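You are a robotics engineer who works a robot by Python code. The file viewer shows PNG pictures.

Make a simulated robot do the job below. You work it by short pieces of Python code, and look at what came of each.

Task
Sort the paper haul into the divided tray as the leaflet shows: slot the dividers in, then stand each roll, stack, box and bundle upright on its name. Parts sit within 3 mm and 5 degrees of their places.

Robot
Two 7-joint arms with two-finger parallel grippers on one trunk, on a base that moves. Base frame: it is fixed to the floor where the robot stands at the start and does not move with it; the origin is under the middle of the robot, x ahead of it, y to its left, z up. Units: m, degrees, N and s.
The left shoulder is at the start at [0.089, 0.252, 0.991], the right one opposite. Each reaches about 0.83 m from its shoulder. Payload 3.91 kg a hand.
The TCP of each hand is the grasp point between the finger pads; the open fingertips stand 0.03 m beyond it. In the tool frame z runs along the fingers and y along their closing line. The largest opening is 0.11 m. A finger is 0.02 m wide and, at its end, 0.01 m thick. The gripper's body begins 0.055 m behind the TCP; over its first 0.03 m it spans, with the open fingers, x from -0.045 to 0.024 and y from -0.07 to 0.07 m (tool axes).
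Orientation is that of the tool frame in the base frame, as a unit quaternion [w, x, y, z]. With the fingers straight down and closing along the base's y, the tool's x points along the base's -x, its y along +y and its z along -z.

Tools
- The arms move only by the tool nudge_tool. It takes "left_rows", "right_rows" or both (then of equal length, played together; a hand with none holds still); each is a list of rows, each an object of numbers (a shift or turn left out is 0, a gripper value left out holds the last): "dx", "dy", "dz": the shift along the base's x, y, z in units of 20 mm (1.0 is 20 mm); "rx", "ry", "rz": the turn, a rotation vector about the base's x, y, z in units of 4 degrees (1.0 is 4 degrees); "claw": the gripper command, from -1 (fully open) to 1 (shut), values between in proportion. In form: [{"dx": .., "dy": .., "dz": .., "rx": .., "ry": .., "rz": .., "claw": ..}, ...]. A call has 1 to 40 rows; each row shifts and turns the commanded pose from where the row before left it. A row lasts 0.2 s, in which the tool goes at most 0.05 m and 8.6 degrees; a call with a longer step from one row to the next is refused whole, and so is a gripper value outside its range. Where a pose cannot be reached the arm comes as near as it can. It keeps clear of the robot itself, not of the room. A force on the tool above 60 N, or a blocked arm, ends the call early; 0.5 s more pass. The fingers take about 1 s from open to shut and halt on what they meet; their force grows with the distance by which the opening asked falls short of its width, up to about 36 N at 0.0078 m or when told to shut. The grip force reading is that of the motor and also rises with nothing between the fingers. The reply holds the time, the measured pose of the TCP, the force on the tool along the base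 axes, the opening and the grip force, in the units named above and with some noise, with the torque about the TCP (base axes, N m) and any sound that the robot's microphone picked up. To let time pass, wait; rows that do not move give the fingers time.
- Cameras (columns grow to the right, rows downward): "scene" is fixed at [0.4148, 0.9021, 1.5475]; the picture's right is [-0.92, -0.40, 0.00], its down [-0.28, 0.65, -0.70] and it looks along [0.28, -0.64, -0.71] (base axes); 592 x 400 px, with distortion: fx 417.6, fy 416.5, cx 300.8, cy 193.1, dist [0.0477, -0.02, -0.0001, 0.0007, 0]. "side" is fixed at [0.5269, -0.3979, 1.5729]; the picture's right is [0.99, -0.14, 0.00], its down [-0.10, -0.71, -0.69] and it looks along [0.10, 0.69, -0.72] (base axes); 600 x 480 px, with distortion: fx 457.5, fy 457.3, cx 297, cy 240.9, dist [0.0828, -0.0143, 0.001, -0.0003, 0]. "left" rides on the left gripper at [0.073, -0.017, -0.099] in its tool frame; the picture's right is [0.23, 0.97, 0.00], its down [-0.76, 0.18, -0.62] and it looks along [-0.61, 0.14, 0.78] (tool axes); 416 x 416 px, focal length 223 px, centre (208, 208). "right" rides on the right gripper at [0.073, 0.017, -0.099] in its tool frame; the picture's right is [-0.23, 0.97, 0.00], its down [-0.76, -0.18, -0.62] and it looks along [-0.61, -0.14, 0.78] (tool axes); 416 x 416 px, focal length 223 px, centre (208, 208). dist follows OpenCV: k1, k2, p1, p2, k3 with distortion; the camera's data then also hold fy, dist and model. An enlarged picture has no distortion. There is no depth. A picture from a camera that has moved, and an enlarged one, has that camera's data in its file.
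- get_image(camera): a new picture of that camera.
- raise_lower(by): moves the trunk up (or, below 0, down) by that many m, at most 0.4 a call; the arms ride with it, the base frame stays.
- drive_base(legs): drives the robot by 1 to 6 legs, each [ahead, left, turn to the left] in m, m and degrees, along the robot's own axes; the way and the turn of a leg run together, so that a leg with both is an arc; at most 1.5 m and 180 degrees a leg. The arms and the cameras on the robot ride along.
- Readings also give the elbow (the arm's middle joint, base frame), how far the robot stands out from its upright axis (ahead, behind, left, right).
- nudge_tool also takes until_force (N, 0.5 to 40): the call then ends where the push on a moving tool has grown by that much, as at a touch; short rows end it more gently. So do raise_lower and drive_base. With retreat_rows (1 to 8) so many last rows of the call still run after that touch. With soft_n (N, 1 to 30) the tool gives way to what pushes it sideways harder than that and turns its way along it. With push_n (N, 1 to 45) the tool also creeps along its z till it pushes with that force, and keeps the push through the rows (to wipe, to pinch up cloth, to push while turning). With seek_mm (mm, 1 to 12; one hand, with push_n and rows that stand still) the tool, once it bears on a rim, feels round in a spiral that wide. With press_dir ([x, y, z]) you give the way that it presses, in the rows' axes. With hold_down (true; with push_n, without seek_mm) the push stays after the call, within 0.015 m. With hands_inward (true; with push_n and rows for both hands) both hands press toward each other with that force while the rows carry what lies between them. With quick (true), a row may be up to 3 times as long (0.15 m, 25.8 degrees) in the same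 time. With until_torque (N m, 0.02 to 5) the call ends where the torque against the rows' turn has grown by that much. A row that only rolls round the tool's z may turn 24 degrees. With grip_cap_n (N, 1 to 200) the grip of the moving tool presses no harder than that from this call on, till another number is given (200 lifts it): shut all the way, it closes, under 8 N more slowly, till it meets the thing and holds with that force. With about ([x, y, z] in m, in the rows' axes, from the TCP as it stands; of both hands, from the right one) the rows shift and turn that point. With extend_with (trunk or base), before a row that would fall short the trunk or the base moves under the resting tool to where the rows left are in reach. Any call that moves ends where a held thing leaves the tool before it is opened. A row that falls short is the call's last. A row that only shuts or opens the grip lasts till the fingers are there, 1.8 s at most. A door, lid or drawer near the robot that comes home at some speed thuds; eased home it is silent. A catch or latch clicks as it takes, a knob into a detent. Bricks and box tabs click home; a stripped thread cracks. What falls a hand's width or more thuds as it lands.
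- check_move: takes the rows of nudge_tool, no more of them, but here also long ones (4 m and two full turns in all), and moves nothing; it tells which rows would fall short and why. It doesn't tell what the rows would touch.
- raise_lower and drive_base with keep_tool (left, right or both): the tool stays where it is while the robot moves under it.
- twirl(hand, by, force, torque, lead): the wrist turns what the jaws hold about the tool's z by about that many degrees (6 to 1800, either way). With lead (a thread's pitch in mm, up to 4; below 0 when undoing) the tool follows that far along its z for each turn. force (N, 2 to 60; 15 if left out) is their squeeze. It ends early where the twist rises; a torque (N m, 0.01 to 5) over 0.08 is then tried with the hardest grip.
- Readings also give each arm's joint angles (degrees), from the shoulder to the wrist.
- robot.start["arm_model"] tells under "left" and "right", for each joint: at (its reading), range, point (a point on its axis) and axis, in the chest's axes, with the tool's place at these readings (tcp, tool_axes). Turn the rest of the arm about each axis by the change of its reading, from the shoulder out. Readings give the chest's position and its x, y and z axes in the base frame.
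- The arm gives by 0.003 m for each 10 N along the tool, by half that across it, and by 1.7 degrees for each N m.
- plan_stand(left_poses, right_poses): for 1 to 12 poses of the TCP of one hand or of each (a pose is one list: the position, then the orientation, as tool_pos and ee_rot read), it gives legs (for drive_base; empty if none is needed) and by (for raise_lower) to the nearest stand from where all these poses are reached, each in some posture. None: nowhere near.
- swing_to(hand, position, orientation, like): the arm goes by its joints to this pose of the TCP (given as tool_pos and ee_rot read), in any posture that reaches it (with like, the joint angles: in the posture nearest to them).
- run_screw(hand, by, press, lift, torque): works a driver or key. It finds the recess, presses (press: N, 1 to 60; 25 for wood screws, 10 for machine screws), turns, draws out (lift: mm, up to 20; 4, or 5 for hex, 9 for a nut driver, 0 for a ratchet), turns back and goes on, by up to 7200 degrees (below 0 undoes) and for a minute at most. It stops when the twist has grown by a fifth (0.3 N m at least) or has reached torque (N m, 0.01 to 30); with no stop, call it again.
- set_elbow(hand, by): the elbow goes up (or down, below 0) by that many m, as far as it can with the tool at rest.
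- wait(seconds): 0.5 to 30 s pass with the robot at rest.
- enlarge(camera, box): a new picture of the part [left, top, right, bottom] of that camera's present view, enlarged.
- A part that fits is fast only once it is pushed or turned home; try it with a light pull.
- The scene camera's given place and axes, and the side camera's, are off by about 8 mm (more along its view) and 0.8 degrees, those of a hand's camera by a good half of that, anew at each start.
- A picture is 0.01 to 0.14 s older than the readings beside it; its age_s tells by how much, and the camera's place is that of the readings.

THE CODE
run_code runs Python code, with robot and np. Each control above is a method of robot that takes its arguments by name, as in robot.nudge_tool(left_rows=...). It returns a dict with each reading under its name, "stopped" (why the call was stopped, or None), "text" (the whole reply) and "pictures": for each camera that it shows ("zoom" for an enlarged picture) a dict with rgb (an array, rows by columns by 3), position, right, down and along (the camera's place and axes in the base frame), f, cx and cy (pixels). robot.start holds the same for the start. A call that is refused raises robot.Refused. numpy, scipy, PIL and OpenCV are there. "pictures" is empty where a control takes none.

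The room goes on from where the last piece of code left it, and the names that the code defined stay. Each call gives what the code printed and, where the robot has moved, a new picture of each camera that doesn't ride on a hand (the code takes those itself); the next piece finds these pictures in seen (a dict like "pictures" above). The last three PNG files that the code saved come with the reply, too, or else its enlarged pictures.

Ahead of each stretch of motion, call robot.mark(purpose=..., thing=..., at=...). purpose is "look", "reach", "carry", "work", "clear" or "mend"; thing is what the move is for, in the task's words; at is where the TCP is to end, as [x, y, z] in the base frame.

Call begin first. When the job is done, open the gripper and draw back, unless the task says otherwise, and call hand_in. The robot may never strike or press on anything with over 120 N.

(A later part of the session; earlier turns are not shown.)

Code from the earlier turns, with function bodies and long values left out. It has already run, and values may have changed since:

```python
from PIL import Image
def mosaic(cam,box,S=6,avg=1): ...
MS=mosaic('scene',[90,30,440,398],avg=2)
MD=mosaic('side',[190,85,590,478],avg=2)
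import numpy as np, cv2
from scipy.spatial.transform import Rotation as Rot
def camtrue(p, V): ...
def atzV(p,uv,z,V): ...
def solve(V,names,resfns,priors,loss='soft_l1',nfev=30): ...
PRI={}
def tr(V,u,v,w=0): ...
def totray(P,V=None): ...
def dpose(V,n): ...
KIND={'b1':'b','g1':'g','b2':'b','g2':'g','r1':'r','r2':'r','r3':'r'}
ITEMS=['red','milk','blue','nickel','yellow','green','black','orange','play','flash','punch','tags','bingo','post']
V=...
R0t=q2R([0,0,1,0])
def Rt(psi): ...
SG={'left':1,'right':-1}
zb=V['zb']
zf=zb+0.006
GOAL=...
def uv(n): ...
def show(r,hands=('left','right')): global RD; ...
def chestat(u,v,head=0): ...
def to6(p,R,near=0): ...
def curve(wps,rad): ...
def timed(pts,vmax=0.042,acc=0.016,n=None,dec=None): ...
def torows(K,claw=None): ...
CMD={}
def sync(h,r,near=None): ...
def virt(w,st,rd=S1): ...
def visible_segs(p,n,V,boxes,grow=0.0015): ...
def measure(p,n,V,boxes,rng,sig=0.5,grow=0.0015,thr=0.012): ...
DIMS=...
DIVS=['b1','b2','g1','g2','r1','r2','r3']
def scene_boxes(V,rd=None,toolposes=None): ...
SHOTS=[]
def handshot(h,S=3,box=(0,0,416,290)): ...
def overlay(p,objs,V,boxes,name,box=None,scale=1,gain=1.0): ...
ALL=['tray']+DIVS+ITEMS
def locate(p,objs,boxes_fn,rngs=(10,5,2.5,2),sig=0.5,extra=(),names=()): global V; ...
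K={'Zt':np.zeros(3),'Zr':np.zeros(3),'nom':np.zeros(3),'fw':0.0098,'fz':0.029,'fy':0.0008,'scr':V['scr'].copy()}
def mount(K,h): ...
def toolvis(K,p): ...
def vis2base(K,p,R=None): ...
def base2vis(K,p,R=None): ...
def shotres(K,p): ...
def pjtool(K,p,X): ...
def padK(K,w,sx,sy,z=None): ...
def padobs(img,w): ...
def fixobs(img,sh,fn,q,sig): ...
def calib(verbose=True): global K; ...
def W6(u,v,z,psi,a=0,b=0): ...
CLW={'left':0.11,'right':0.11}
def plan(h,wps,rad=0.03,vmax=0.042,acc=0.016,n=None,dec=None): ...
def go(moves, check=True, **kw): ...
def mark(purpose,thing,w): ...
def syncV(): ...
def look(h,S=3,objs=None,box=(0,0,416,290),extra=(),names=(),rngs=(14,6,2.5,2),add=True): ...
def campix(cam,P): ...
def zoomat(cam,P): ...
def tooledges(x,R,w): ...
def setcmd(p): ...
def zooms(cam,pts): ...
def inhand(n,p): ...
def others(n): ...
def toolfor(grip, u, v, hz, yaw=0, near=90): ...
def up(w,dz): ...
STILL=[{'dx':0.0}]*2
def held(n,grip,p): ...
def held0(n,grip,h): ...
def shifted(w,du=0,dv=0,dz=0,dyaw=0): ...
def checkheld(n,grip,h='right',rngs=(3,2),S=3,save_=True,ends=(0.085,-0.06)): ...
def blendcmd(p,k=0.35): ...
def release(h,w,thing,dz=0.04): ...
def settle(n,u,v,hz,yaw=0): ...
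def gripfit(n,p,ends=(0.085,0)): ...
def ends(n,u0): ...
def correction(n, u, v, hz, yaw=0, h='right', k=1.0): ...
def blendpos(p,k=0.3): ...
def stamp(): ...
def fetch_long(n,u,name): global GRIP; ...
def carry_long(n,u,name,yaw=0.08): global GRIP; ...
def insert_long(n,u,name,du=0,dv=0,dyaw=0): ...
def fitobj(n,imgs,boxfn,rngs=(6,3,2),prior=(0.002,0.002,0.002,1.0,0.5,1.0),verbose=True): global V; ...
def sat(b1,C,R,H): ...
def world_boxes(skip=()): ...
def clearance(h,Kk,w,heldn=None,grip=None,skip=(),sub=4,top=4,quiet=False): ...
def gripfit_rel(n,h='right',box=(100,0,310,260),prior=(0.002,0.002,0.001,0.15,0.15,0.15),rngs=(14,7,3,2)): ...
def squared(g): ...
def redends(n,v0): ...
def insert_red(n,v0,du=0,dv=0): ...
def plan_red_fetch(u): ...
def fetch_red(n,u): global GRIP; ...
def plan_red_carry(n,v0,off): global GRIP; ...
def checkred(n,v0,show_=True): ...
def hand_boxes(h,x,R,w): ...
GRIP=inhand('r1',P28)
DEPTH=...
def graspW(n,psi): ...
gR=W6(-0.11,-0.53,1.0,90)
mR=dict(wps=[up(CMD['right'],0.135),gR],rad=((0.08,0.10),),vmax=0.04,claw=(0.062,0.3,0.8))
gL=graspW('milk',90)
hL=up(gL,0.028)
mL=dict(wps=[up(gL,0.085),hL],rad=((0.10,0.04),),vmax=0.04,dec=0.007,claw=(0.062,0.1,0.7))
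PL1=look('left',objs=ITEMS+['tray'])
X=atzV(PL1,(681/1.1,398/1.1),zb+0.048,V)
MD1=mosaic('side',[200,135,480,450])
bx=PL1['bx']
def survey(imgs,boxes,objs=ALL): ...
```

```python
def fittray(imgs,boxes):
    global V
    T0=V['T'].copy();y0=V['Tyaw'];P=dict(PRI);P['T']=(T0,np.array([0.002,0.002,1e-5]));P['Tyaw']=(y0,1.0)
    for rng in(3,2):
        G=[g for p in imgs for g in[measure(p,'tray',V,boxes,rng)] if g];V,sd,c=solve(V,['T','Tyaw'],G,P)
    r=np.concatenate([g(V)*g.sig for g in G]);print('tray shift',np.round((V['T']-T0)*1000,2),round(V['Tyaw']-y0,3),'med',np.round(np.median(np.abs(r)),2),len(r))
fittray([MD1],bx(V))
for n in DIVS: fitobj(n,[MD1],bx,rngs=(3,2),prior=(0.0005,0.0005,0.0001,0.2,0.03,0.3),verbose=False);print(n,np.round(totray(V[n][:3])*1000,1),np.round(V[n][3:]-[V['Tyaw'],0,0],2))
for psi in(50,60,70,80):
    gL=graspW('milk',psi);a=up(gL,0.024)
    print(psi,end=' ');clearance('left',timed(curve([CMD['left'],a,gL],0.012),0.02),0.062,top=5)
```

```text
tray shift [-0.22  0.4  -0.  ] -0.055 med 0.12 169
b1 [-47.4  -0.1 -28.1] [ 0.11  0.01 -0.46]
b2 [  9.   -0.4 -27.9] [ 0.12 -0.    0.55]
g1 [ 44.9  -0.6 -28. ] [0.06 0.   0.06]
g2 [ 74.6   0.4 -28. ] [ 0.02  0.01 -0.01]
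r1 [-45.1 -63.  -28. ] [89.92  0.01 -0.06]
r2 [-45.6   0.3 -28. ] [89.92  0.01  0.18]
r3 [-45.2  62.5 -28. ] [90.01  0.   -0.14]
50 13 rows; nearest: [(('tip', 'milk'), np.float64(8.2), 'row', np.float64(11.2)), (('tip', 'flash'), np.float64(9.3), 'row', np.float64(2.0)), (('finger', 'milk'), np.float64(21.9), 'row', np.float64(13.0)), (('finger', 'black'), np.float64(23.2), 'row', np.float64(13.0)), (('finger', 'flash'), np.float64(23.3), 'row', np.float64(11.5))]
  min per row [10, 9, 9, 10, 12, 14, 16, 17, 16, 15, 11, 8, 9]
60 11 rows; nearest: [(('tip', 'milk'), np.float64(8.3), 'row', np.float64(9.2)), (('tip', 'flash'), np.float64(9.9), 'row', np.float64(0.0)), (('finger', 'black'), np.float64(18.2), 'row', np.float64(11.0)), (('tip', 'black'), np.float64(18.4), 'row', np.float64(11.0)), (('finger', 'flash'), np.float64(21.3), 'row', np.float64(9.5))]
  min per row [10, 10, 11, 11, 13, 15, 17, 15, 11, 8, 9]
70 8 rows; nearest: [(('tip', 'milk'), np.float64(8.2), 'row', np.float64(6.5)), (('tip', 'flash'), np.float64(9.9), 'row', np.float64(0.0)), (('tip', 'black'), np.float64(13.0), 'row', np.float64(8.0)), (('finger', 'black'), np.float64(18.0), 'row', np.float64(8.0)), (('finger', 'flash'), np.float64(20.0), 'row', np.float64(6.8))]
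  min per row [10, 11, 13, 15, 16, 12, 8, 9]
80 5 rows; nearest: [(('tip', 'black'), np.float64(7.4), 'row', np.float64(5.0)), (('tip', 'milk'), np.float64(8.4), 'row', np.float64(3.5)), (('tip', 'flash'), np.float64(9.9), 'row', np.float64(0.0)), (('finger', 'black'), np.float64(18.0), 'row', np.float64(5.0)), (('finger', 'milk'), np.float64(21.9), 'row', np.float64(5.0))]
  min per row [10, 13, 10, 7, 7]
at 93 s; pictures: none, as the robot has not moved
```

```python
calib(False);syncV()
def blend(p,k=0.5):
    h=p['cam'];x,R=vis2base(K,*toolvis(K,p));new=to6(x,R,CMD[h][3]);d=new-CMD[h];print('cam-cmd',np.round(d*[1000,1000,1000,1,1,1],2));CMD[h]=CMD[h]+k*d*[1,1,1,0.5,0.5,0.5]
blend(PL1,0.7)
gL=graspW('milk',70);mark('reach','milk caps',gL)
r=go({'left':dict(wps=[up(gL,0.024),gL],rad=0.012,vmax=0.02,acc=0.008,dec=0.005,post=STILL[:1]+[{'claw':1.0}])},grip_cap_n=20)
def hold_fit(n,h,objs=None,cams=('side','scene'),rngs=(8,4,2.5,2),prior=(0.003,0.003,0.001,2,1.0,1.0),img=True):
    # locate the hand by its camera, then the held thing by that camera and the fixed ones
    p=look(h,objs=objs or others(n))
    return p
def objimgs(n,cams,boxes):
    out=[];o,R=dpose(V,n);D=DIMS[n]
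    for cam in cams:
        M=MS if cam=='scene' else MD
        for e in((0,) if D[1]<0.12 else (-0.3*D[1],0.3*D[1])):
            z=zoomat(cam,o+R@[0,e,D[2]/2])
            if len(visible_segs(z,n,V,boxes))>=6: out.append(z)
    return out
def after_grip(n,h):
    global GRIP
    p=look(h,objs=others(n));Z=objimgs(n,('side','scene'),p['bx'](V))
    pr=(0.003,0.003,0.0005,0.01 if KIND[n]=='cyl' else 2,0.3,0.3)
    fitobj(n,[p]+Z,p['bx'],rngs=(12,6,3,2),prior=pr);GRIP=inhand(n,p);print('grip',np.round(GRIP[0]*1000,2),np.round(Rot.from_matrix(GRIP[1]@R0t).as_euler('ZXY',degrees=True),2))
    B=p['bx'](V);ims=[overlay(p,ALL,V,B,None,scale=0.6)[:520]]+[overlay(z,ALL,V,B,None,scale=520/z['rgb'].shape[0]+0.003,gain=1.3)[:520] for z in Z[:1]]
    Image.fromarray(np.hstack(ims)).save('a.png');return p
PL2=after_grip('milk','left');blend(PL2,0.3)
```

```text
cost 126.2
cam-cmd [-1.61 -1.74 -0.24 -0.22 -0.15  0.06]
12 rows
t 96.5 stopped None
left uvh [240.  264.2  34.4] ypr [70.19 -0.18  0.14] F [0.0, -0.2, 0.1] T [0.0, 0.03, 0.0] w 0.0429 g 17.7 q [ 101   28  -73   69 -106   94  -71] el [-0.02  0.43  0.21]
["left joints allow a turn about the tool's z of: [100.0, -250.0]"]
   read-cmd [-0.8 -0.2 -0.8] [ 0.22 -0.23  0.16]
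h36 n 42 med 0.8 p90 1.78 shift [-2.04  2.88  4.77] [-1.19 -1.27 -0.22] sd [0.16 0.11 0.13]
tool by camera: uvh [241.97 265.08  38.65] ypr [70.07 -1.54  0.89]
   left 22 med 1.24 p90 2.61;   side 30 med 0.72 p90 1.12;
milk uvh [242.28 266.43 -35.53] ypr [-4.86  0.3  -0.05] sd [0.1  0.12 0.11 0.01 0.12 0.14]
grip [-2.52  2.16 74.12] [74.94 -1.55  1.2 ]
cam-cmd [ 0.95  0.79  2.68  0.07 -1.54  0.89]
at 97 s; pictures: scene, side, a.png
```

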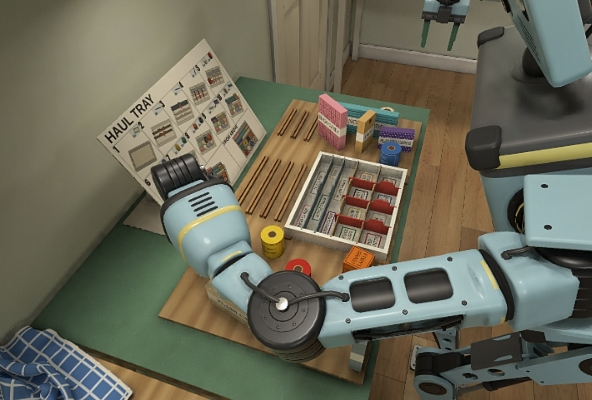

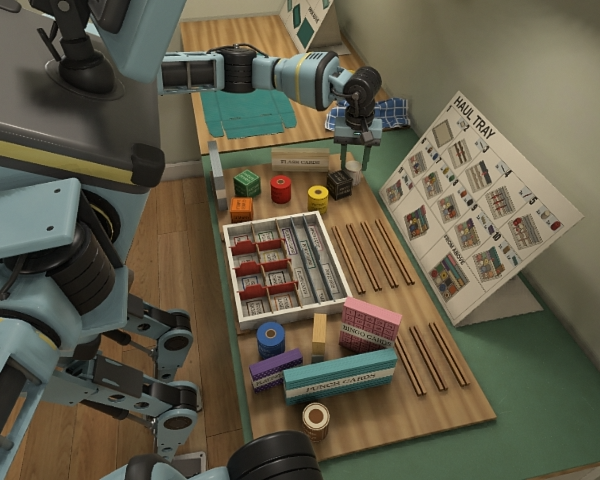

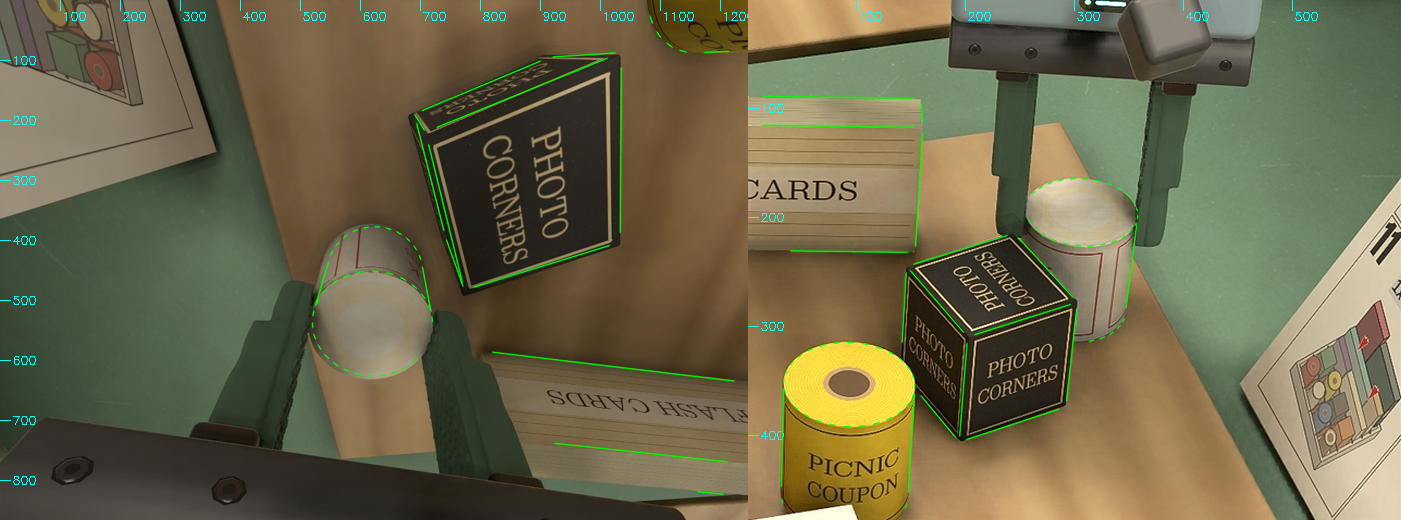

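```python
SHOTS[:]=[p for p in SHOTS if p is not PL2]
CMD['left']=CMD['left']-0.3*np.array([0.00095,0.00079,0.00268,0.07*0.5,-1.54*0.5,0.89*0.5])
def inhand_fit(n,p,tilt=0.3):
    # the thing's pose in the tool frame, from the hand camera alone; V[n] is a first guess
    h=p['cam'];V[p['shot']+'_t']=np.zeros(3);V[p['shot']+'_r']=np.zeros(3);p['true']=camtrue(p,V)
    x,R=toolvis(K,p);o,Ro=dpose(V,n);q=(o-x)@R;q[1]=0;V[n]=np.r_[x+R@q,V[n][3:]]
    bx=lambda V:scene_boxes(V,p['rd'],{h:toolvis(K,p)})
    fitobj(n,[p],bx,rngs=(10,5,3,2),prior=(0.003,0.003,0.0012,0.01 if KIND[n]=='cyl' else 1,tilt,tilt))
    g=inhand(n,p);print('grip',np.round(g[0]*1000,2),np.round(Rot.from_matrix(g[1]@R0t).as_euler('ZXY',degrees=True),2))
    overlay(p,[n],V,bx(V),'a.png',scale=0.8 if p['rgb'].shape[1]>900 else 1,gain=1.3);return g
V['milk']=np.r_[tr(V,0.2412,0.2643,-0.034),0,0,0]
GRIP=inhand_fit('milk',PL2)
```

```text
left 41 med 0.35 p90 1.67;
milk uvh [241.63 264.22 -33.83] ypr [-4.86  0.25 -0.04] sd [0.09 0.11 0.18 0.01 0.11 0.13]
grip [-0.03 -0.23 69.17] [75.14 -0.32 -0.05]
at 97 s; pictures: a.png
```

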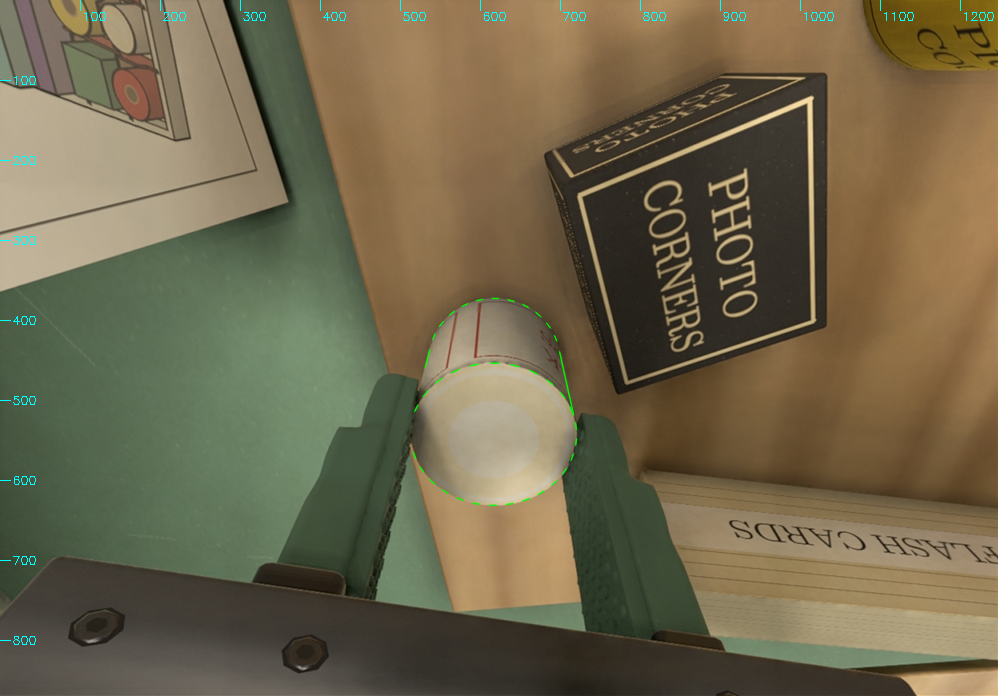

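```python
def toolfor_psi(grip,u,v,hz,psi):
    R=Rt(psi+V['Tyaw']);x=tr(V,u,v,hz)-R@grip[0];return to6(*vis2base(K,x,R),psi+V['Tyaw'])
NAME={'milk':'milk caps','red':'red ticket roll','nickel':'wooden nickels','blue':'blue ticket roll','yellow':'yellow coupon roll','green':'postage stamps box','orange':'gummed labels box','black':'photo corners box','flash':'flash cards','play':'playing cards','tags':'tags','punch':'punch cards','post':'postcards','bingo':'bingo cards'}
PLACED=[]
def plan_carry(n,h,psi,hover,cruise,via=(),goal=None,rad=None,vmax=0.036,top=6):
    # hover, cruise: height of the thing's bottom above the tray's rim
    u,v=goal or GOAL[n];g=toolfor_psi(GRIP,u,v,hover,psi);zc=g[2]+cruise-hover
    a=CMD[h].copy();a[2]=zc;b=g.copy();b[2]=zc
    d=cruise-hover
    wps=[a]+list(via)+[b,g];rad=rad or ([(0.025,0.04)]+[0.06]*len(via)+[(0.04,min(0.025,d*0.7))])
    mv=dict(wps=wps,rad=rad,vmax=vmax,dec=0.007,post=STILL[:1])
    pr=clearance(h,plan(h,wps,rad,vmax=vmax,dec=0.007),RD[h+'_width'],n,GRIP,top=top);return g,mv,pr
def look_tray(h,n):
    return look(h,objs=['tray']+DIVS+[m for m in PLACED if m not in('green','black','orange')],rngs=(10,5,2.5,2))
def at_hover(n,h,goal=None):
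    global GRIP
    held0(n,GRIP,h);p=look_tray(h,n);held(n,GRIP,p);u,v=goal or GOAL[n]
    print('by grip',np.round((totray(V[n][:3])-[u,v,0])*1000,2),np.round(V[n][3:]-[V['Tyaw'],0,0],2))
    Z=objimgs(n,('side','scene'),p['bx'](V))
    fitobj(n,[p]+Z,p['bx'],rngs=(5,3,2),prior=(0.0015,0.0015,0.001,0.01 if KIND[n]=='cyl' else 0.5,0.7,0.7));GRIP=inhand(n,p)
    print('off goal',np.round((totray(V[n][:3])-[u,v,0])*1000,2),'grip',np.round(GRIP[0]*1000,2))
    B=p['bx'](V);ims=[overlay(p,ALL,V,B,None,scale=0.6)[:520]]+[overlay(z,ALL,V,B,None,scale=520/z['rgb'].shape[0]+0.003,gain=1.3)[:520] for z in Z[:1]]
    Image.fromarray(np.hstack(ims)).save('a.png');return p
g,mv,pr=plan_carry('milk','left',90,0.016,0.055)
mark('carry',NAME['milk'],up(g,-0.044));r=go({'left':mv})
PL3=at_hover('milk','left')
```

```text
18 rows; nearest: [(('milk', 'b1'), np.float64(5.1), 'row', np.float64(18.0)), (('milk', 'r2'), np.float64(7.2), 'row', np.float64(18.0)), (('milk', 'r3'), np.float64(7.5), 'row', np.float64(17.5)), (('milk', 'black'), np.float64(10.6), 'row', np.float64(2.8)), (('tip', 'black'), np.float64(11.7), 'row', np.float64(0.0)), (('milk', 'tray'), np.float64(16.0), 'row', np.float64(18.0))]
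  min per row [11, 11, 11, 16, 36, 35, 35, 35, 35, 35, 35, 42, 42, 42, 34, 19, 8, 5]
19 rows
t 100.4 stopped None
left uvh [-77.9  32.4  83.2] ypr [90.08 -0.07  0.25] F [-0.1, -0.4, 0.1] T [-0.05, -0.02, -0.03] w 0.0429 g 17.4 q [109  10 -87 123 -96  96  23] el [0.02 0.32 0.24]
["left joints allow a turn about the tool's z of: [190.0, -150.0]"]
   read-cmd [-1.   1.  -1.3] [ 0.12 -0.11  0.28]
h37 n 228 med 0.28 p90 0.78 shift [-0.98 -0.08  1.01] [0.02 0.05 0.1 ] sd [0.1  0.09 0.06]
tool by camera: uvh [-78.01  31.59  84.76] ypr [90.1  -0.02  0.13]
by grip [-1.26  0.21 15.6 ] [14.96  0.19 -0.04]
   left 41 med 0.44 p90 1.25;   side 42 med 0.52 p90 1.16;
milk uvh [-77.84  31.28  15.76] ypr [14.96  0.2  -0.08] sd [0.06 0.09 0.1  0.01 0.09 0.1 ]
off goal [-1.34  0.03 15.76] grip [ 0.15 -0.15 69.  ]
at 100 s; pictures: scene, side, a.png
```

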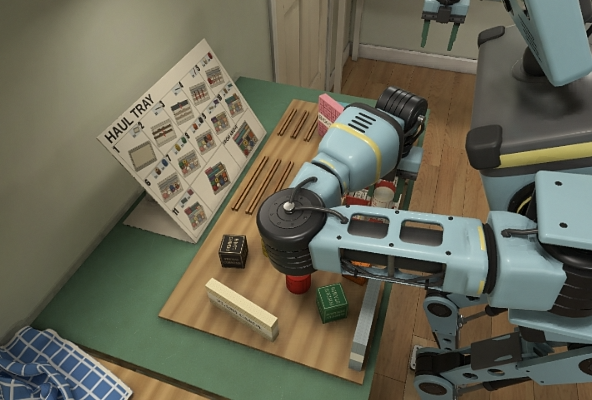

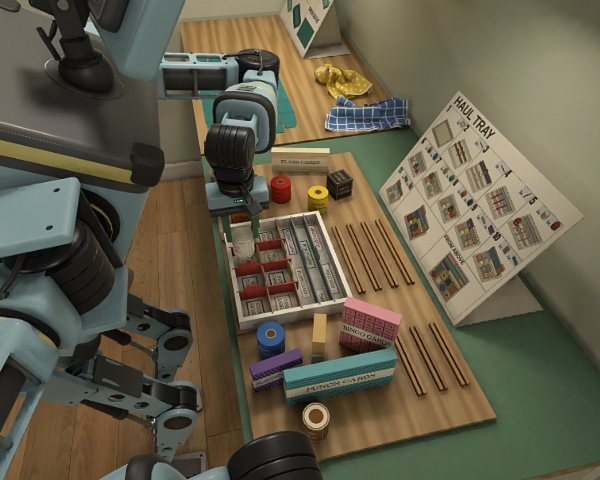

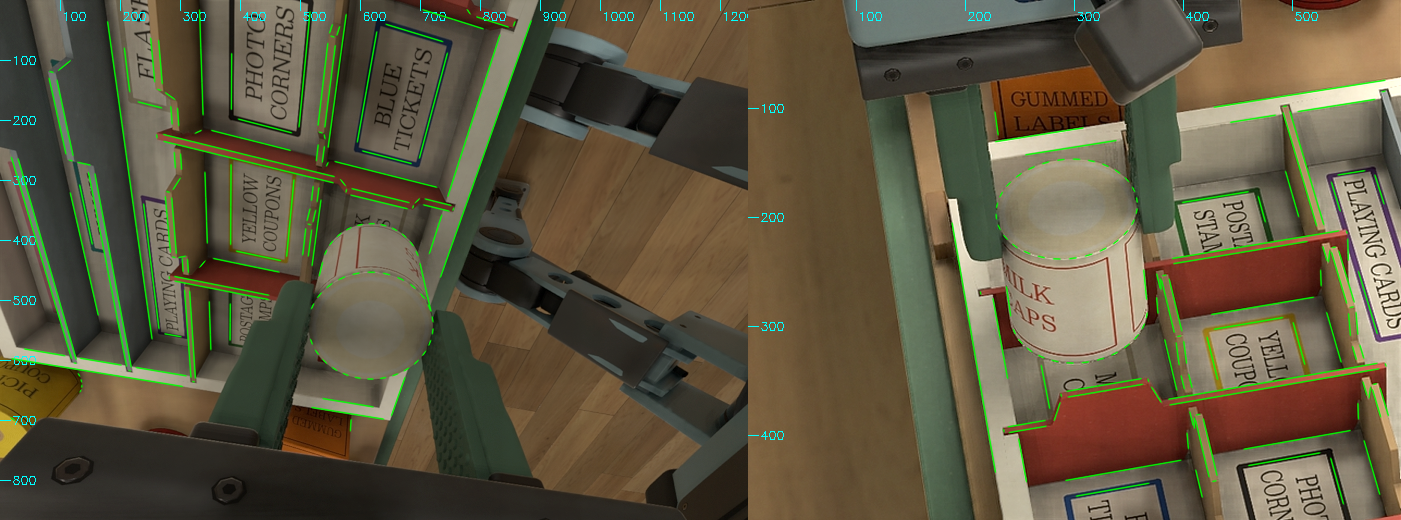

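```python
def lower(n,h,gap=0.0,k=0.75,goal=None,uf=4,dyaw=0):
    u,v=goal or GOAL[n];e=totray(V[n][:3])-[u,v,-0.028+gap]
    a=shifted(CMD[h],-k*e[0],-k*e[1],-0.003,dyaw);g=up(a,-e[2]+0.003);mark('carry',NAME[n],g)
    r=go({h:dict(wps=[a,g],rad=0.001,vmax=0.005,acc=0.003,dec=0.0025)},until_force=uf)
    if r['stopped']: sync(h,r)
    return r
calib(False);syncV();blend(PL3,0.3)
lower('milk','left',gap=0.001)
PL4=at_hover('milk','left')
```

```text
cost 131.7
cam-cmd [-1.22  0.29 -0.51  0.1  -0.04  0.16]
11 rows
t 102.9 stopped None
left uvh [-75.7  32.2  43.4] ypr [90.08 -0.07  0.25] F [0.5, 0.0, -0.1] T [0.0, -0.03, -0.01] w 0.0429 g 18.0 q [ 105   10  -92  122 -102   93   22] el [0.01 0.33 0.22]
["left joints allow a turn about the tool's z of: [190.0, -150.0]"]
   read-cmd [0.6 0.8 1.8] [ 0.11 -0.1   0.25]
h38 n 169 med 0.34 p90 1.16 shift [-0.22 -0.29  0.74] [0.02 0.04 0.11] sd [0.08 0.08 0.05]
tool by camera: uvh [-75.36  31.59  42.5 ] ypr [90.09 -0.03  0.11]
by grip [  1.34   0.06 -26.5 ] [14.96  0.22 -0.1 ]
   left 30 med 0.3 p90 1.22;   side 28 med 0.17 p90 0.89;
milk uvh [-75.25  32.11 -26.8 ] ypr [14.96  0.92 -0.2 ] sd [0.11 0.18 0.13 0.01 0.15 0.14]
off goal [  1.25   0.86 -26.8 ] grip [-0.65 -0.07 69.31]
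at 103 s; pictures: scene, side, a.png
```

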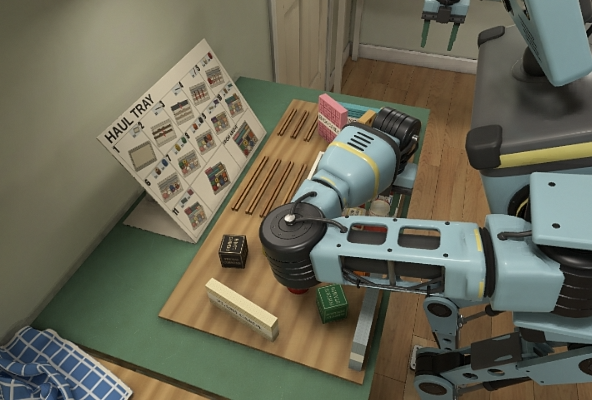

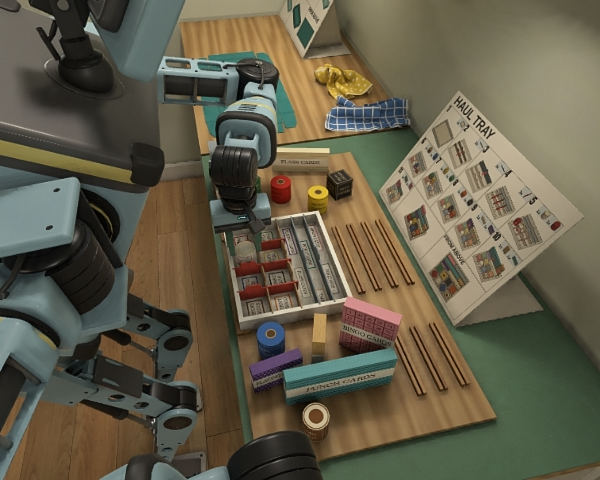

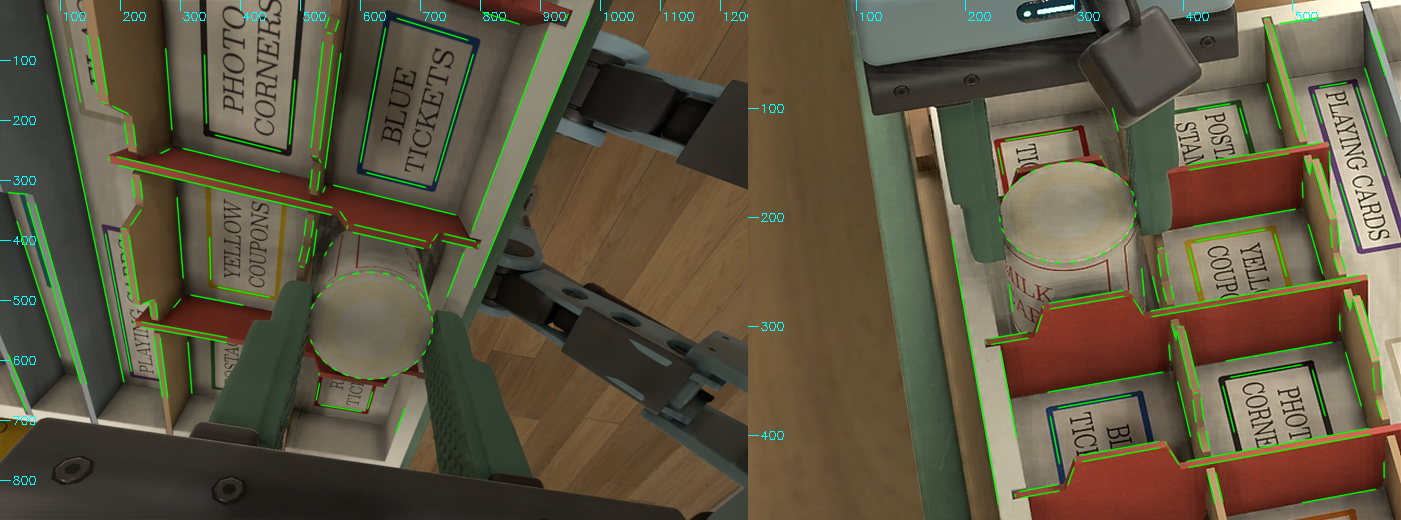

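```python
blend(PL4,0.3)
g=shifted(CMD['left'],-0.0006,0,-0.0007);mark('carry',NAME['milk'],g)
r=go({'left':dict(wps=[g],n=1,post=STILL[:1])})
def put(n,h,extra=0.007):
    release(h,DIMS[n][0]+extra,NAME[n]);u,v=GOAL[n];V[n]=np.r_[tr(V,u,v,-0.028),V[n][3],0,0];PLACED.append(n)
def plan_reach(n,h,psi,rise,cruise_above=0.06,hover=0.028,open_extra=0.018,via=(),f=(0.3,0.8),rad=None,top=5,vmax=0.04):
    g=graspW(n,psi);hv=up(g,hover);a=up(CMD[h],rise);b=up(g,cruise_above);w1=DIMS[n][0]+open_extra;w0=CLW[h]
    wps=[a]+list(via)+[b,hv];rad=rad or ([(min(0.03,rise-0.022),0.04)]+[0.06]*len(via)+[(0.04,min(0.03,(cruise_above-hover)*0.8))])
    mv=dict(wps=wps,rad=rad,vmax=vmax,dec=0.008,claw=(w1,*f))
    pr=clearance(h,plan(h,wps,rad,vmax=vmax,dec=0.008),lambda t:w0+(w1-w0)*np.clip((t-f[0])/(f[1]-f[0]),0,1),top=top)
    print('  descent:',end=' ');clearance(h,timed(curve([hv,g],0.01)),w1,top=4);return g,mv
put('milk','left',0.008)
g,mv=plan_reach('red','left',90,0.05,cruise_above=0.062)
```

```text
cam-cmd [ 0.72  0.38  0.19  0.08 -0.03  0.09]
2 rows
t 103.5 stopped None
left uvh [-75.7  31.4  40.6] ypr [90.08 -0.15  0.17] F [1.7, 0.8, 1.3] T [0.04, 0.0, -0.03] w 0.0429 g 17.4 q [ 105   10  -92  122 -102   93   22] el [0.01 0.33 0.22]
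["left joints allow a turn about the tool's z of: [190.0, -150.0]"]
   read-cmd [ 1.  -0.1 -0.3] [ 0.1  -0.18  0.16]
t 104.1 stopped None
left uvh [-75.9  31.4  40.6] ypr [90.08 -0.15  0.17] F [-0.3, 0.5, -0.2] T [-0.02, -0.03, 0.03] w 0.0516 g 0.1 q [ 105   10  -92  122 -102   93   22] el [0.01 0.33 0.22]
["left joints allow a turn about the tool's z of: [190.0, -150.0]"]
12 rows; nearest: [(('tip', 'b1'), np.float64(-0.3), 'row', np.float64(0.0)), (('tip', 'milk'), np.float64(3.6), 'row', np.float64(0.0)), (('tip', 'red'), np.float64(8.9), 'row', np.float64(12.0)), (('tip', 'tray'), np.float64(11.7), 'row', np.float64(0.0)), (('tip', 'green'), np.float64(15.6), 'row', np.float64(11.0))]
  min per row [0, 4, 21, 41, 41, 43, 43, 40, 35, 23, 13, 9]
  descent: 3 rows; nearest: [(('tip', 'red'), np.float64(8.9), 'row', np.float64(0.0)), (('finger', 'red'), np.float64(10.9), 'row', np.float64(3.0)), (('finger', 'green'), np.float64(12.5), 'row', np.float64(2.8)), (('tip', 'green'), np.float64(15.6), 'row', np.float64(0.0))]
  min per row [9, 9, 9]
at 104 s; pictures: scene, side
```

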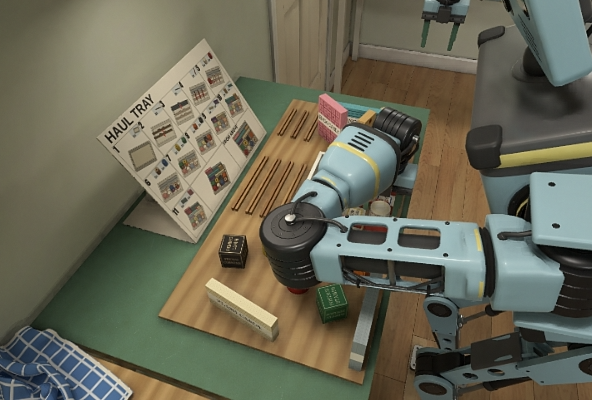

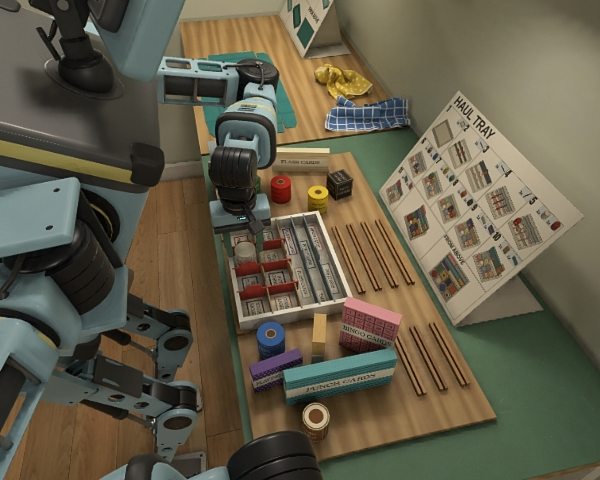

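```python
mark('reach',NAME['red'],g);r=go({'left':mv})
def refit(n,cams=('side','scene'),rngs=(8,4,2.5,2),goal=False,sig=0.003,show_=False):
    B=lambda V:scene_boxes(V,RD);Z=objimgs(n,cams,B(V));o0=V[n].copy()
    if not Z: print(n,'not in view');return []
    G=fitobj(n,Z,B,rngs=rngs,prior=(sig,sig,0.0001,0.01 if KIND[n]=='cyl' else 2,0.02,0.02),verbose=False)
    r=np.concatenate([g(V)*g.sig for g in G]);nv=sum(len(visible_segs(z,n,V,B(V))) for z in Z)
    s=f"{n}: {[z['cam'] for z in Z]} edges {len(r)}/{nv} med {np.median(np.abs(r)):.2f} p80 {np.percentile(np.abs(r),80):.2f} moved {np.round((V[n]-o0)[[0,1,3]]*[1000,1000,1],1)}"
    if goal: s+=f" OFF GOAL {np.round((totray(V[n][:3])[:2]-GOAL[n])*1000,1)} yaw {(V[n][3]-V['Tyaw']+45)%90-45:.1f}"
    print(s);return Z
def views(Zs,name='a.png'):
    B=scene_boxes(V,RD);ims=[overlay(z,ALL,V,B,None,scale=420/z['rgb'].shape[0]+0.003,gain=1.3)[:420] for z in Zs]
    Image.fromarray(np.hstack(ims)[:,:2000]).save(name)
def handpic(h):
    p=dict(robot.get_image(camera=h)['pictures'][h]);p['cam']=h;return p
Z=refit('milk',goal=True)[:1]+refit('red')[:1];views(Z+[handpic('left')])
```

```text
12 rows
t 107.1 stopped None
left uvh [ 43.3 237.6  55. ] ypr [89.92  0.25  0.23] F [0.1, 0.3, -0.1] T [0.02, -0.02, 0.01] w 0.068 g 0.1 q [106  48 -86 121 -98  90 -17] el [-0.07  0.52  0.25]
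["left joints allow a turn about the tool's z of: [150.0, -190.0]"]
   read-cmd [-0.7 -1.3 -0.3] [-0.04  0.22  0.26]
milk: ['side', 'scene'] edges 66/67 med 0.23 p80 0.36 moved [ 0.6 -0.2 -0. ] OFF GOAL [ 0.6 -0.2] yaw 15.0
red: ['side'] edges 48/49 med 0.37 p80 0.70 moved [-0.1 -0.1 -0. ]
at 107 s; pictures: scene, side, a.png
```

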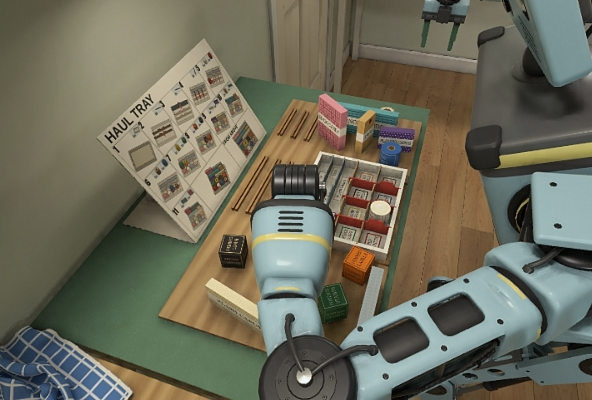

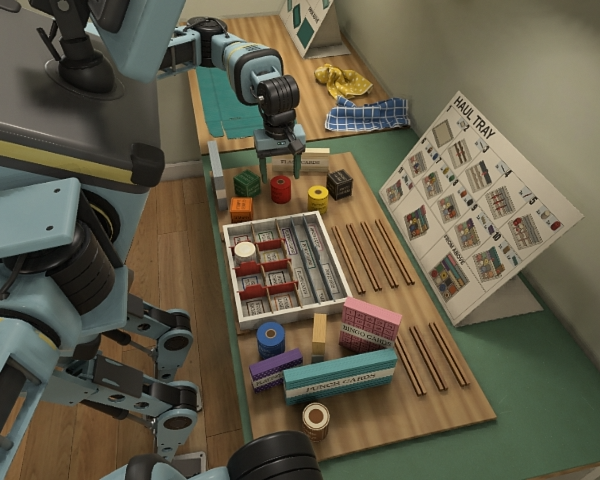

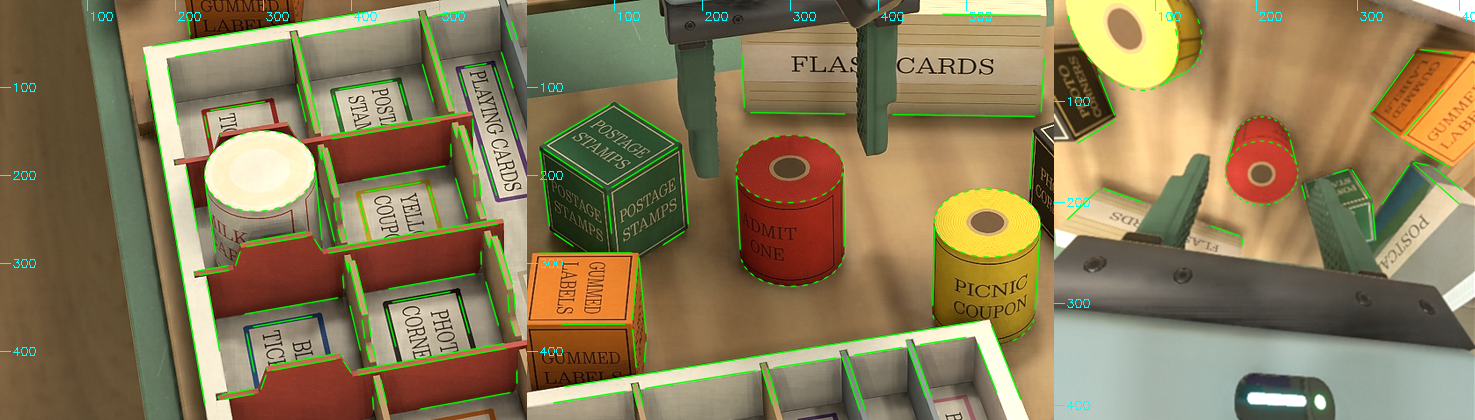

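```python
def grasp(n,h,psi,cap=20):
    global GRIP
    g=graspW(n,psi);mark('reach',NAME[n],g)
    wps=[g] if np.linalg.norm((g-CMD[h])[:2])<0.003 else [up(g,0.022),g]
    r=go({h:dict(wps=wps,rad=0.008,vmax=0.016,acc=0.01,dec=0.005,post=[{'claw':1.0}])},grip_cap_n=cap)
    assert not r['stopped'] and abs(r[h+'_width']-DIMS[n][0])<0.004,'grip'
    p=handshot(h,3,(70,20,347,270));GRIP=inhand_fit(n,p);return p
grasp('red','left',90)
g,mv,pr=plan_carry('red','left',90,0.016,0.045)
assert pr[8:-8].min()>0.008
mark('carry',NAME['red'],up(g,-0.044));r=go({'left':mv})
PL5=at_hover('red','left')
```

```text
6 rows
t 109.6 stopped None
left uvh [ 43.6 238.6  25.7] ypr [90.08  0.01  0.16] F [-0.3, -0.3, 0.9] T [0.05, 0.0, 0.01] w 0.0487 g 17.2 q [ 103   47  -87  120 -102   88  -17] el [-0.07  0.52  0.23]
["left joints allow a turn about the tool's z of: [150.0, -190.0]"]
   read-cmd [-0.5 -0.2 -1.7] [ 0.12 -0.02  0.19]
   left 40 med 0.29 p90 0.85;
red uvh [ 43.86 238.53 -32.91] ypr [-4.86  0.14  0.19] sd [0.09 0.09 0.14 0.01 0.09 0.12]
grip [-0.42  0.01 61.18] [94.76 -0.16  0.23]
12 rows; nearest: [(('red', 'r3'), np.float64(5.7), 'row', np.float64(12.0)), (('red', 'milk'), np.float64(14.7), 'row', np.float64(12.0)), (('red', 'b1'), np.float64(16.0), 'row', np.float64(12.0)), (('red', 'tray'), np.float64(16.0), 'row', np.float64(12.0)), (('finger', 'green'), np.float64(17.8), 'row', np.float64(0.8)), (('tip', 'green'), np.float64(21.0), 'row', np.float64(2.0))]
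  min per row [18, 18, 21, 23, 27, 27, 27, 27, 23, 15, 8, 6]
13 rows
t 112.3 stopped None
left uvh [-77.1  93.7  76.8] ypr [90.08  0.01  0.16] F [0.3, 0.6, -1.2] T [0.02, 0.0, -0.01] w 0.0487 g 17.3 q [109  21 -88 132 -96  94  21] el [0.   0.39 0.25]
["left joints allow a turn about the tool's z of: [190.0, -150.0]"]
   read-cmd [-0.4 -0.5  0.3] [ 0.12 -0.02  0.19]
h40 n 177 med 0.21 p90 0.62 shift [-0.1  -0.23  1.06] [0.03 0.14 0.06] sd [0.09 0.1  0.06]
tool by camera: uvh [-77.32  94.15  76.84] ypr [89.96  0.04 -0.03]
by grip [-0.88  0.2  15.66] [-4.81  0.19  0.27]
   left 40 med 0.82 p90 1.72;   side 38 med 0.36 p90 1.17;
red uvh [-77.14  94.23  16.49] ypr [-4.81  0.33  0.26] sd [0.06 0.08 0.09 0.01 0.08 0.09]
off goal [-0.64 -0.17 16.49] grip [-0.05 -0.23 60.34]
at 112 s; pictures: scene, side, a.png
```

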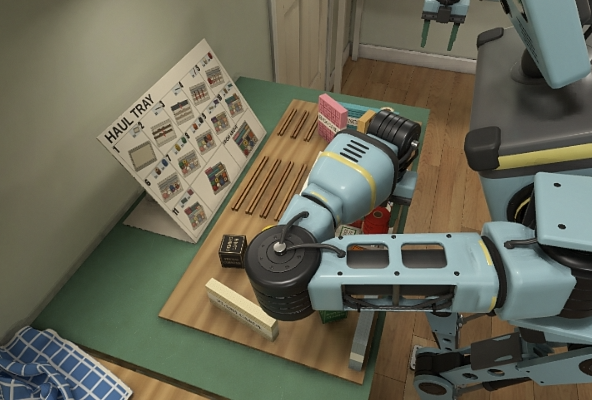

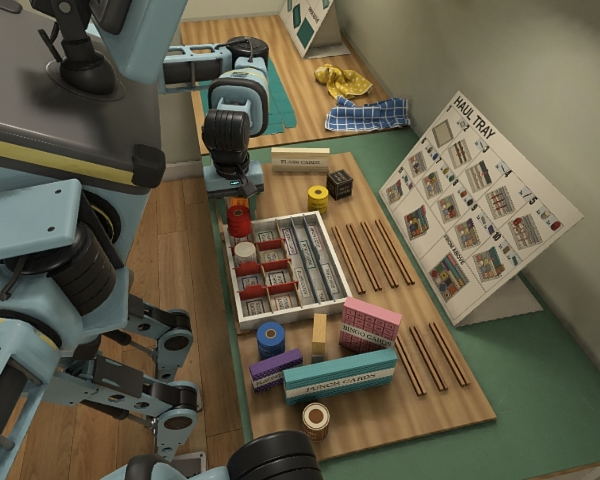

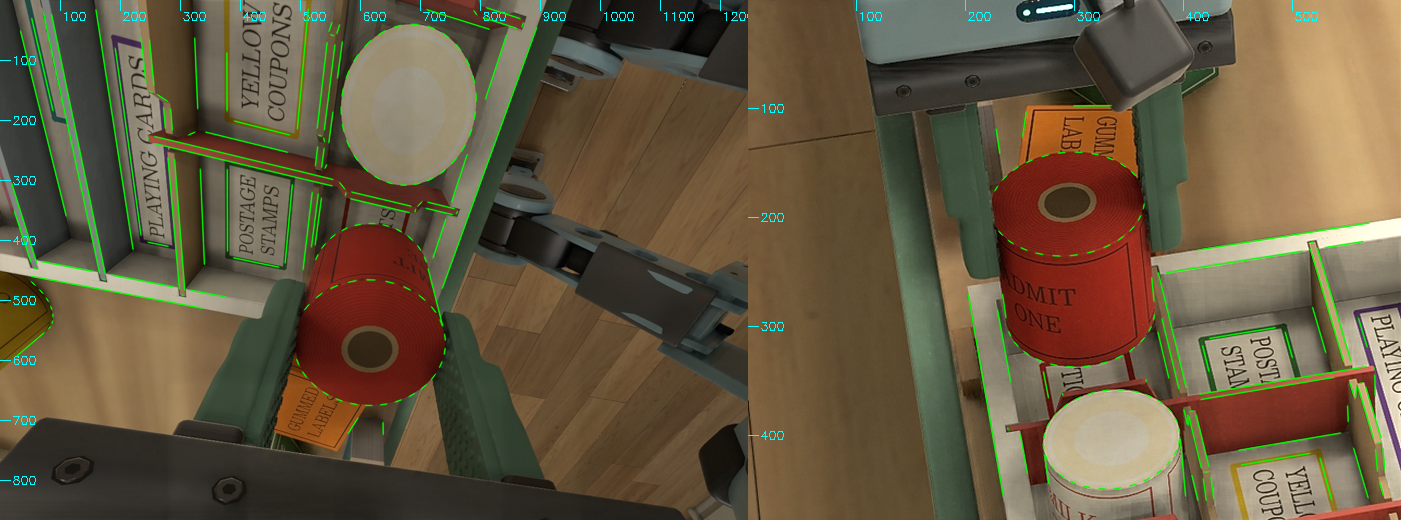

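```python
V['red'][2]-=0.0003
lower('red','left',gap=0.0,k=0.0)
PL6=at_hover('red','left')
```

```text
11 rows
t 114.8 stopped None
left uvh [-75.5  93.4  33. ] ypr [90.08  0.01  0.16] F [0.3, 0.8, 2.1] T [0.04, -0.01, 0.0] w 0.0487 g 17.5 q [ 105   22  -93  131 -103   92   19] el [-0.    0.39  0.21]
["left joints allow a turn about the tool's z of: [190.0, -160.0]"]
   read-cmd [ 1.2 -0.6  0.7] [ 0.12 -0.02  0.19]
h41 n 133 med 0.26 p90 0.79 shift [ 0.74  0.65 -0.98] [0.01 0.01 0.02] sd [0.06 0.07 0.04]
tool by camera: uvh [-76.    93.9   33.36] ypr [89.94 -0.01 -0.02]
by grip [  0.73  -0.42 -26.98] [-4.82  0.32  0.21]
   left 31 med 0.47 p90 0.79;   side 24 med 0.26 p90 0.9;
red uvh [-75.91  94.35 -27.73] ypr [-4.82  0.27  0.11] sd [0.09 0.15 0.11 0.01 0.13 0.12]
off goal [  0.59  -0.05 -27.73] grip [-0.42 -0.09 61.1 ]
at 115 s; pictures: scene, side, a.png
```

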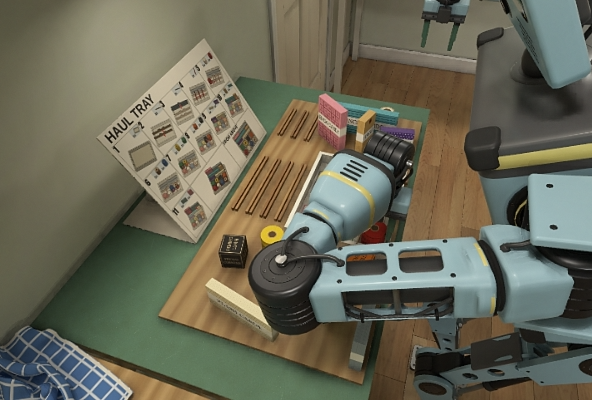

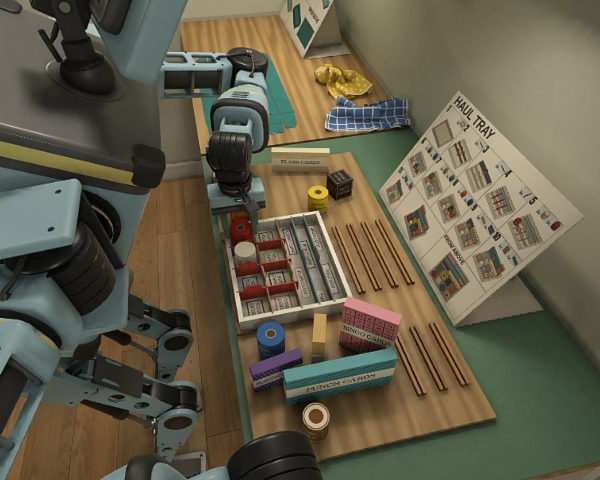

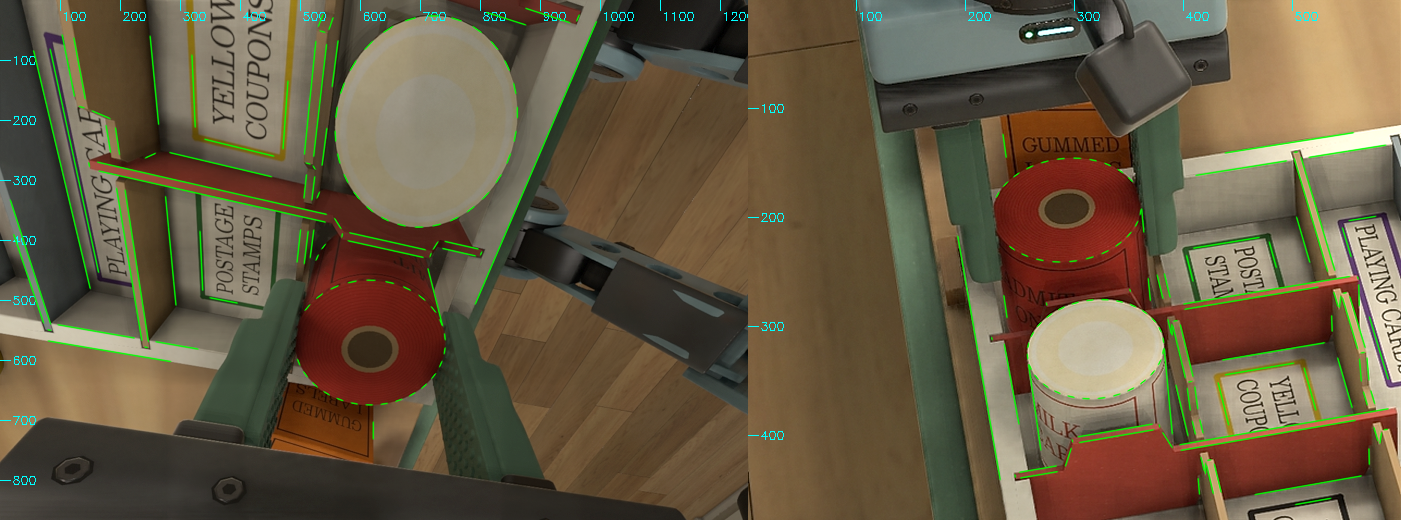

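```python
calib(False);syncV();blend(PL6,0.25)
def placeW(n,psi): return W6(*GOAL[n],zf+DIMS[n][2]-DEPTH[n]+K['fz'],psi)
SEQ={'right':[('nickel',90,90,0.12),('blue',90,90,0.08),('play',9,90,0.085),('tags',72,90,0.09),('punch',0,90,0.125),('bingo',142.6,90,0.13)],
'left':[('yellow',0,0,0.08),('green',33,0,0.08),('orange',-12.7,0,0.08),('black',12.7,180,0.08),('flash',165.5,90,0.085),('post',90,90,0.13)]}
def vcheck(st):
    ch=chestat(*st)
    for h in SEQ:
        for n,pa,pb,lift in SEQ[h]:
            a,b=graspW(n,pa),placeW(n,pb);w=[up(a,lift),a,up(a,lift),up(b,lift),b]
            S=ch[0]+ch[1]@[0.02,SG[h]*0.252,0];d=[np.linalg.norm(x[:3]+[0,0,0.19]-S) for x in w]
            Kk=timed(curve([CMD[h]]+[virt(x,st,RD) for x in w],0.001),vmax=0.06,acc=1,dec=1,n=40)
            t=robot.check_move(**{h+'_rows':torows(Kk)})['text']
            print(st,h,n,np.round([min(d),max(d)],3),t[:150])
vcheck((-0.44,-0.055))
```

```text
cost 150.1
cam-cmd [ 0.55 -0.09  0.57 -0.04 -0.04  0.03]
(-0.44, -0.055) right nickel [0.359 0.372] every row is in reach
(-0.44, -0.055) right blue [0.336 0.41 ] right hand would fall short: row 35, 36, 37, 38, 39, 40 (row 35: the arm would meet the other arm; short by 0.015 m and 0.0 degrees; the last pose is 
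(-0.44, -0.055) right play [0.317 0.561] every row is in reach
(-0.44, -0.055) right tags [0.399 0.489] every row is in reach
(-0.44, -0.055) right punch [0.412 0.557] every row is in reach
(-0.44, -0.055) right bingo [0.488 0.617] right hand would fall short: row 35, 36 (row 35: the arm would meet the robot's body; short by 0.006 m and 1.0 degrees; another posture of the arm rea
(-0.44, -0.055) left yellow [0.392 0.502] every row is in reach
(-0.44, -0.055) left green [0.348 0.375] every row is in reach
(-0.44, -0.055) left orange [0.312 0.463] every row is in reach
(-0.44, -0.055) left black [0.422 0.571] every row is in reach
(-0.44, -0.055) left flash [0.473 0.518] every row is in reach
(-0.44, -0.055) left post [0.289 0.538] every row is in reach
at 115 s; pictures: scene, side
```

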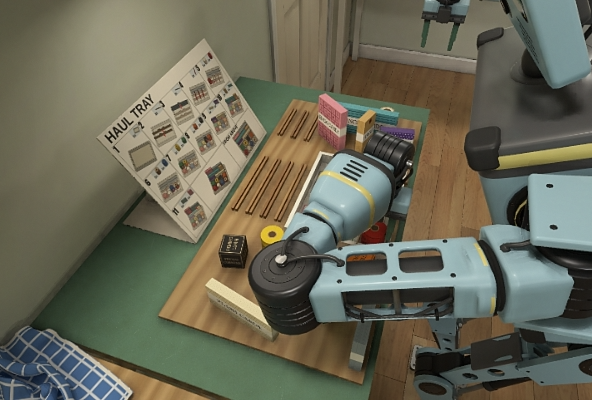

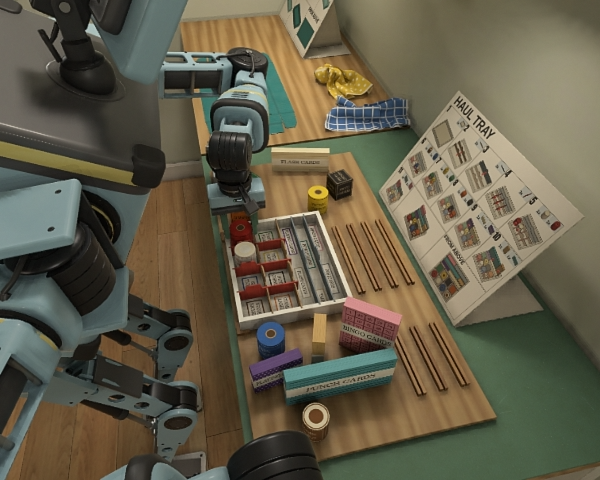

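```python
SEQ0=SEQ
SEQ={'right':[SEQ0['right'][-1],SEQ0['right'][2]],'left':[SEQ0['left'][-1]]}
for st in((-0.44,-0.035),(-0.445,-0.02),(-0.45,0.0)): vcheck(st)
SEQ=SEQ0
```

```text
(-0.44, -0.035) right bingo [0.485 0.605] every row is in reach
(-0.44, -0.035) right play [0.314 0.547] every row is in reach
(-0.44, -0.035) left post [0.283 0.548] every row is in reach
(-0.445, -0.02) right bingo [0.488 0.6  ] every row is in reach
(-0.445, -0.02) right play [0.317 0.541] every row is in reach
(-0.445, -0.02) left post [0.284 0.559] every row is in reach
(-0.45, 0.0) right bingo [0.492 0.592] every row is in reach
(-0.45, 0.0) right play [0.321 0.532] every row is in reach
(-0.45, 0.0) left post [0.285 0.574] every row is in reach
at 115 s; pictures: scene, side
```

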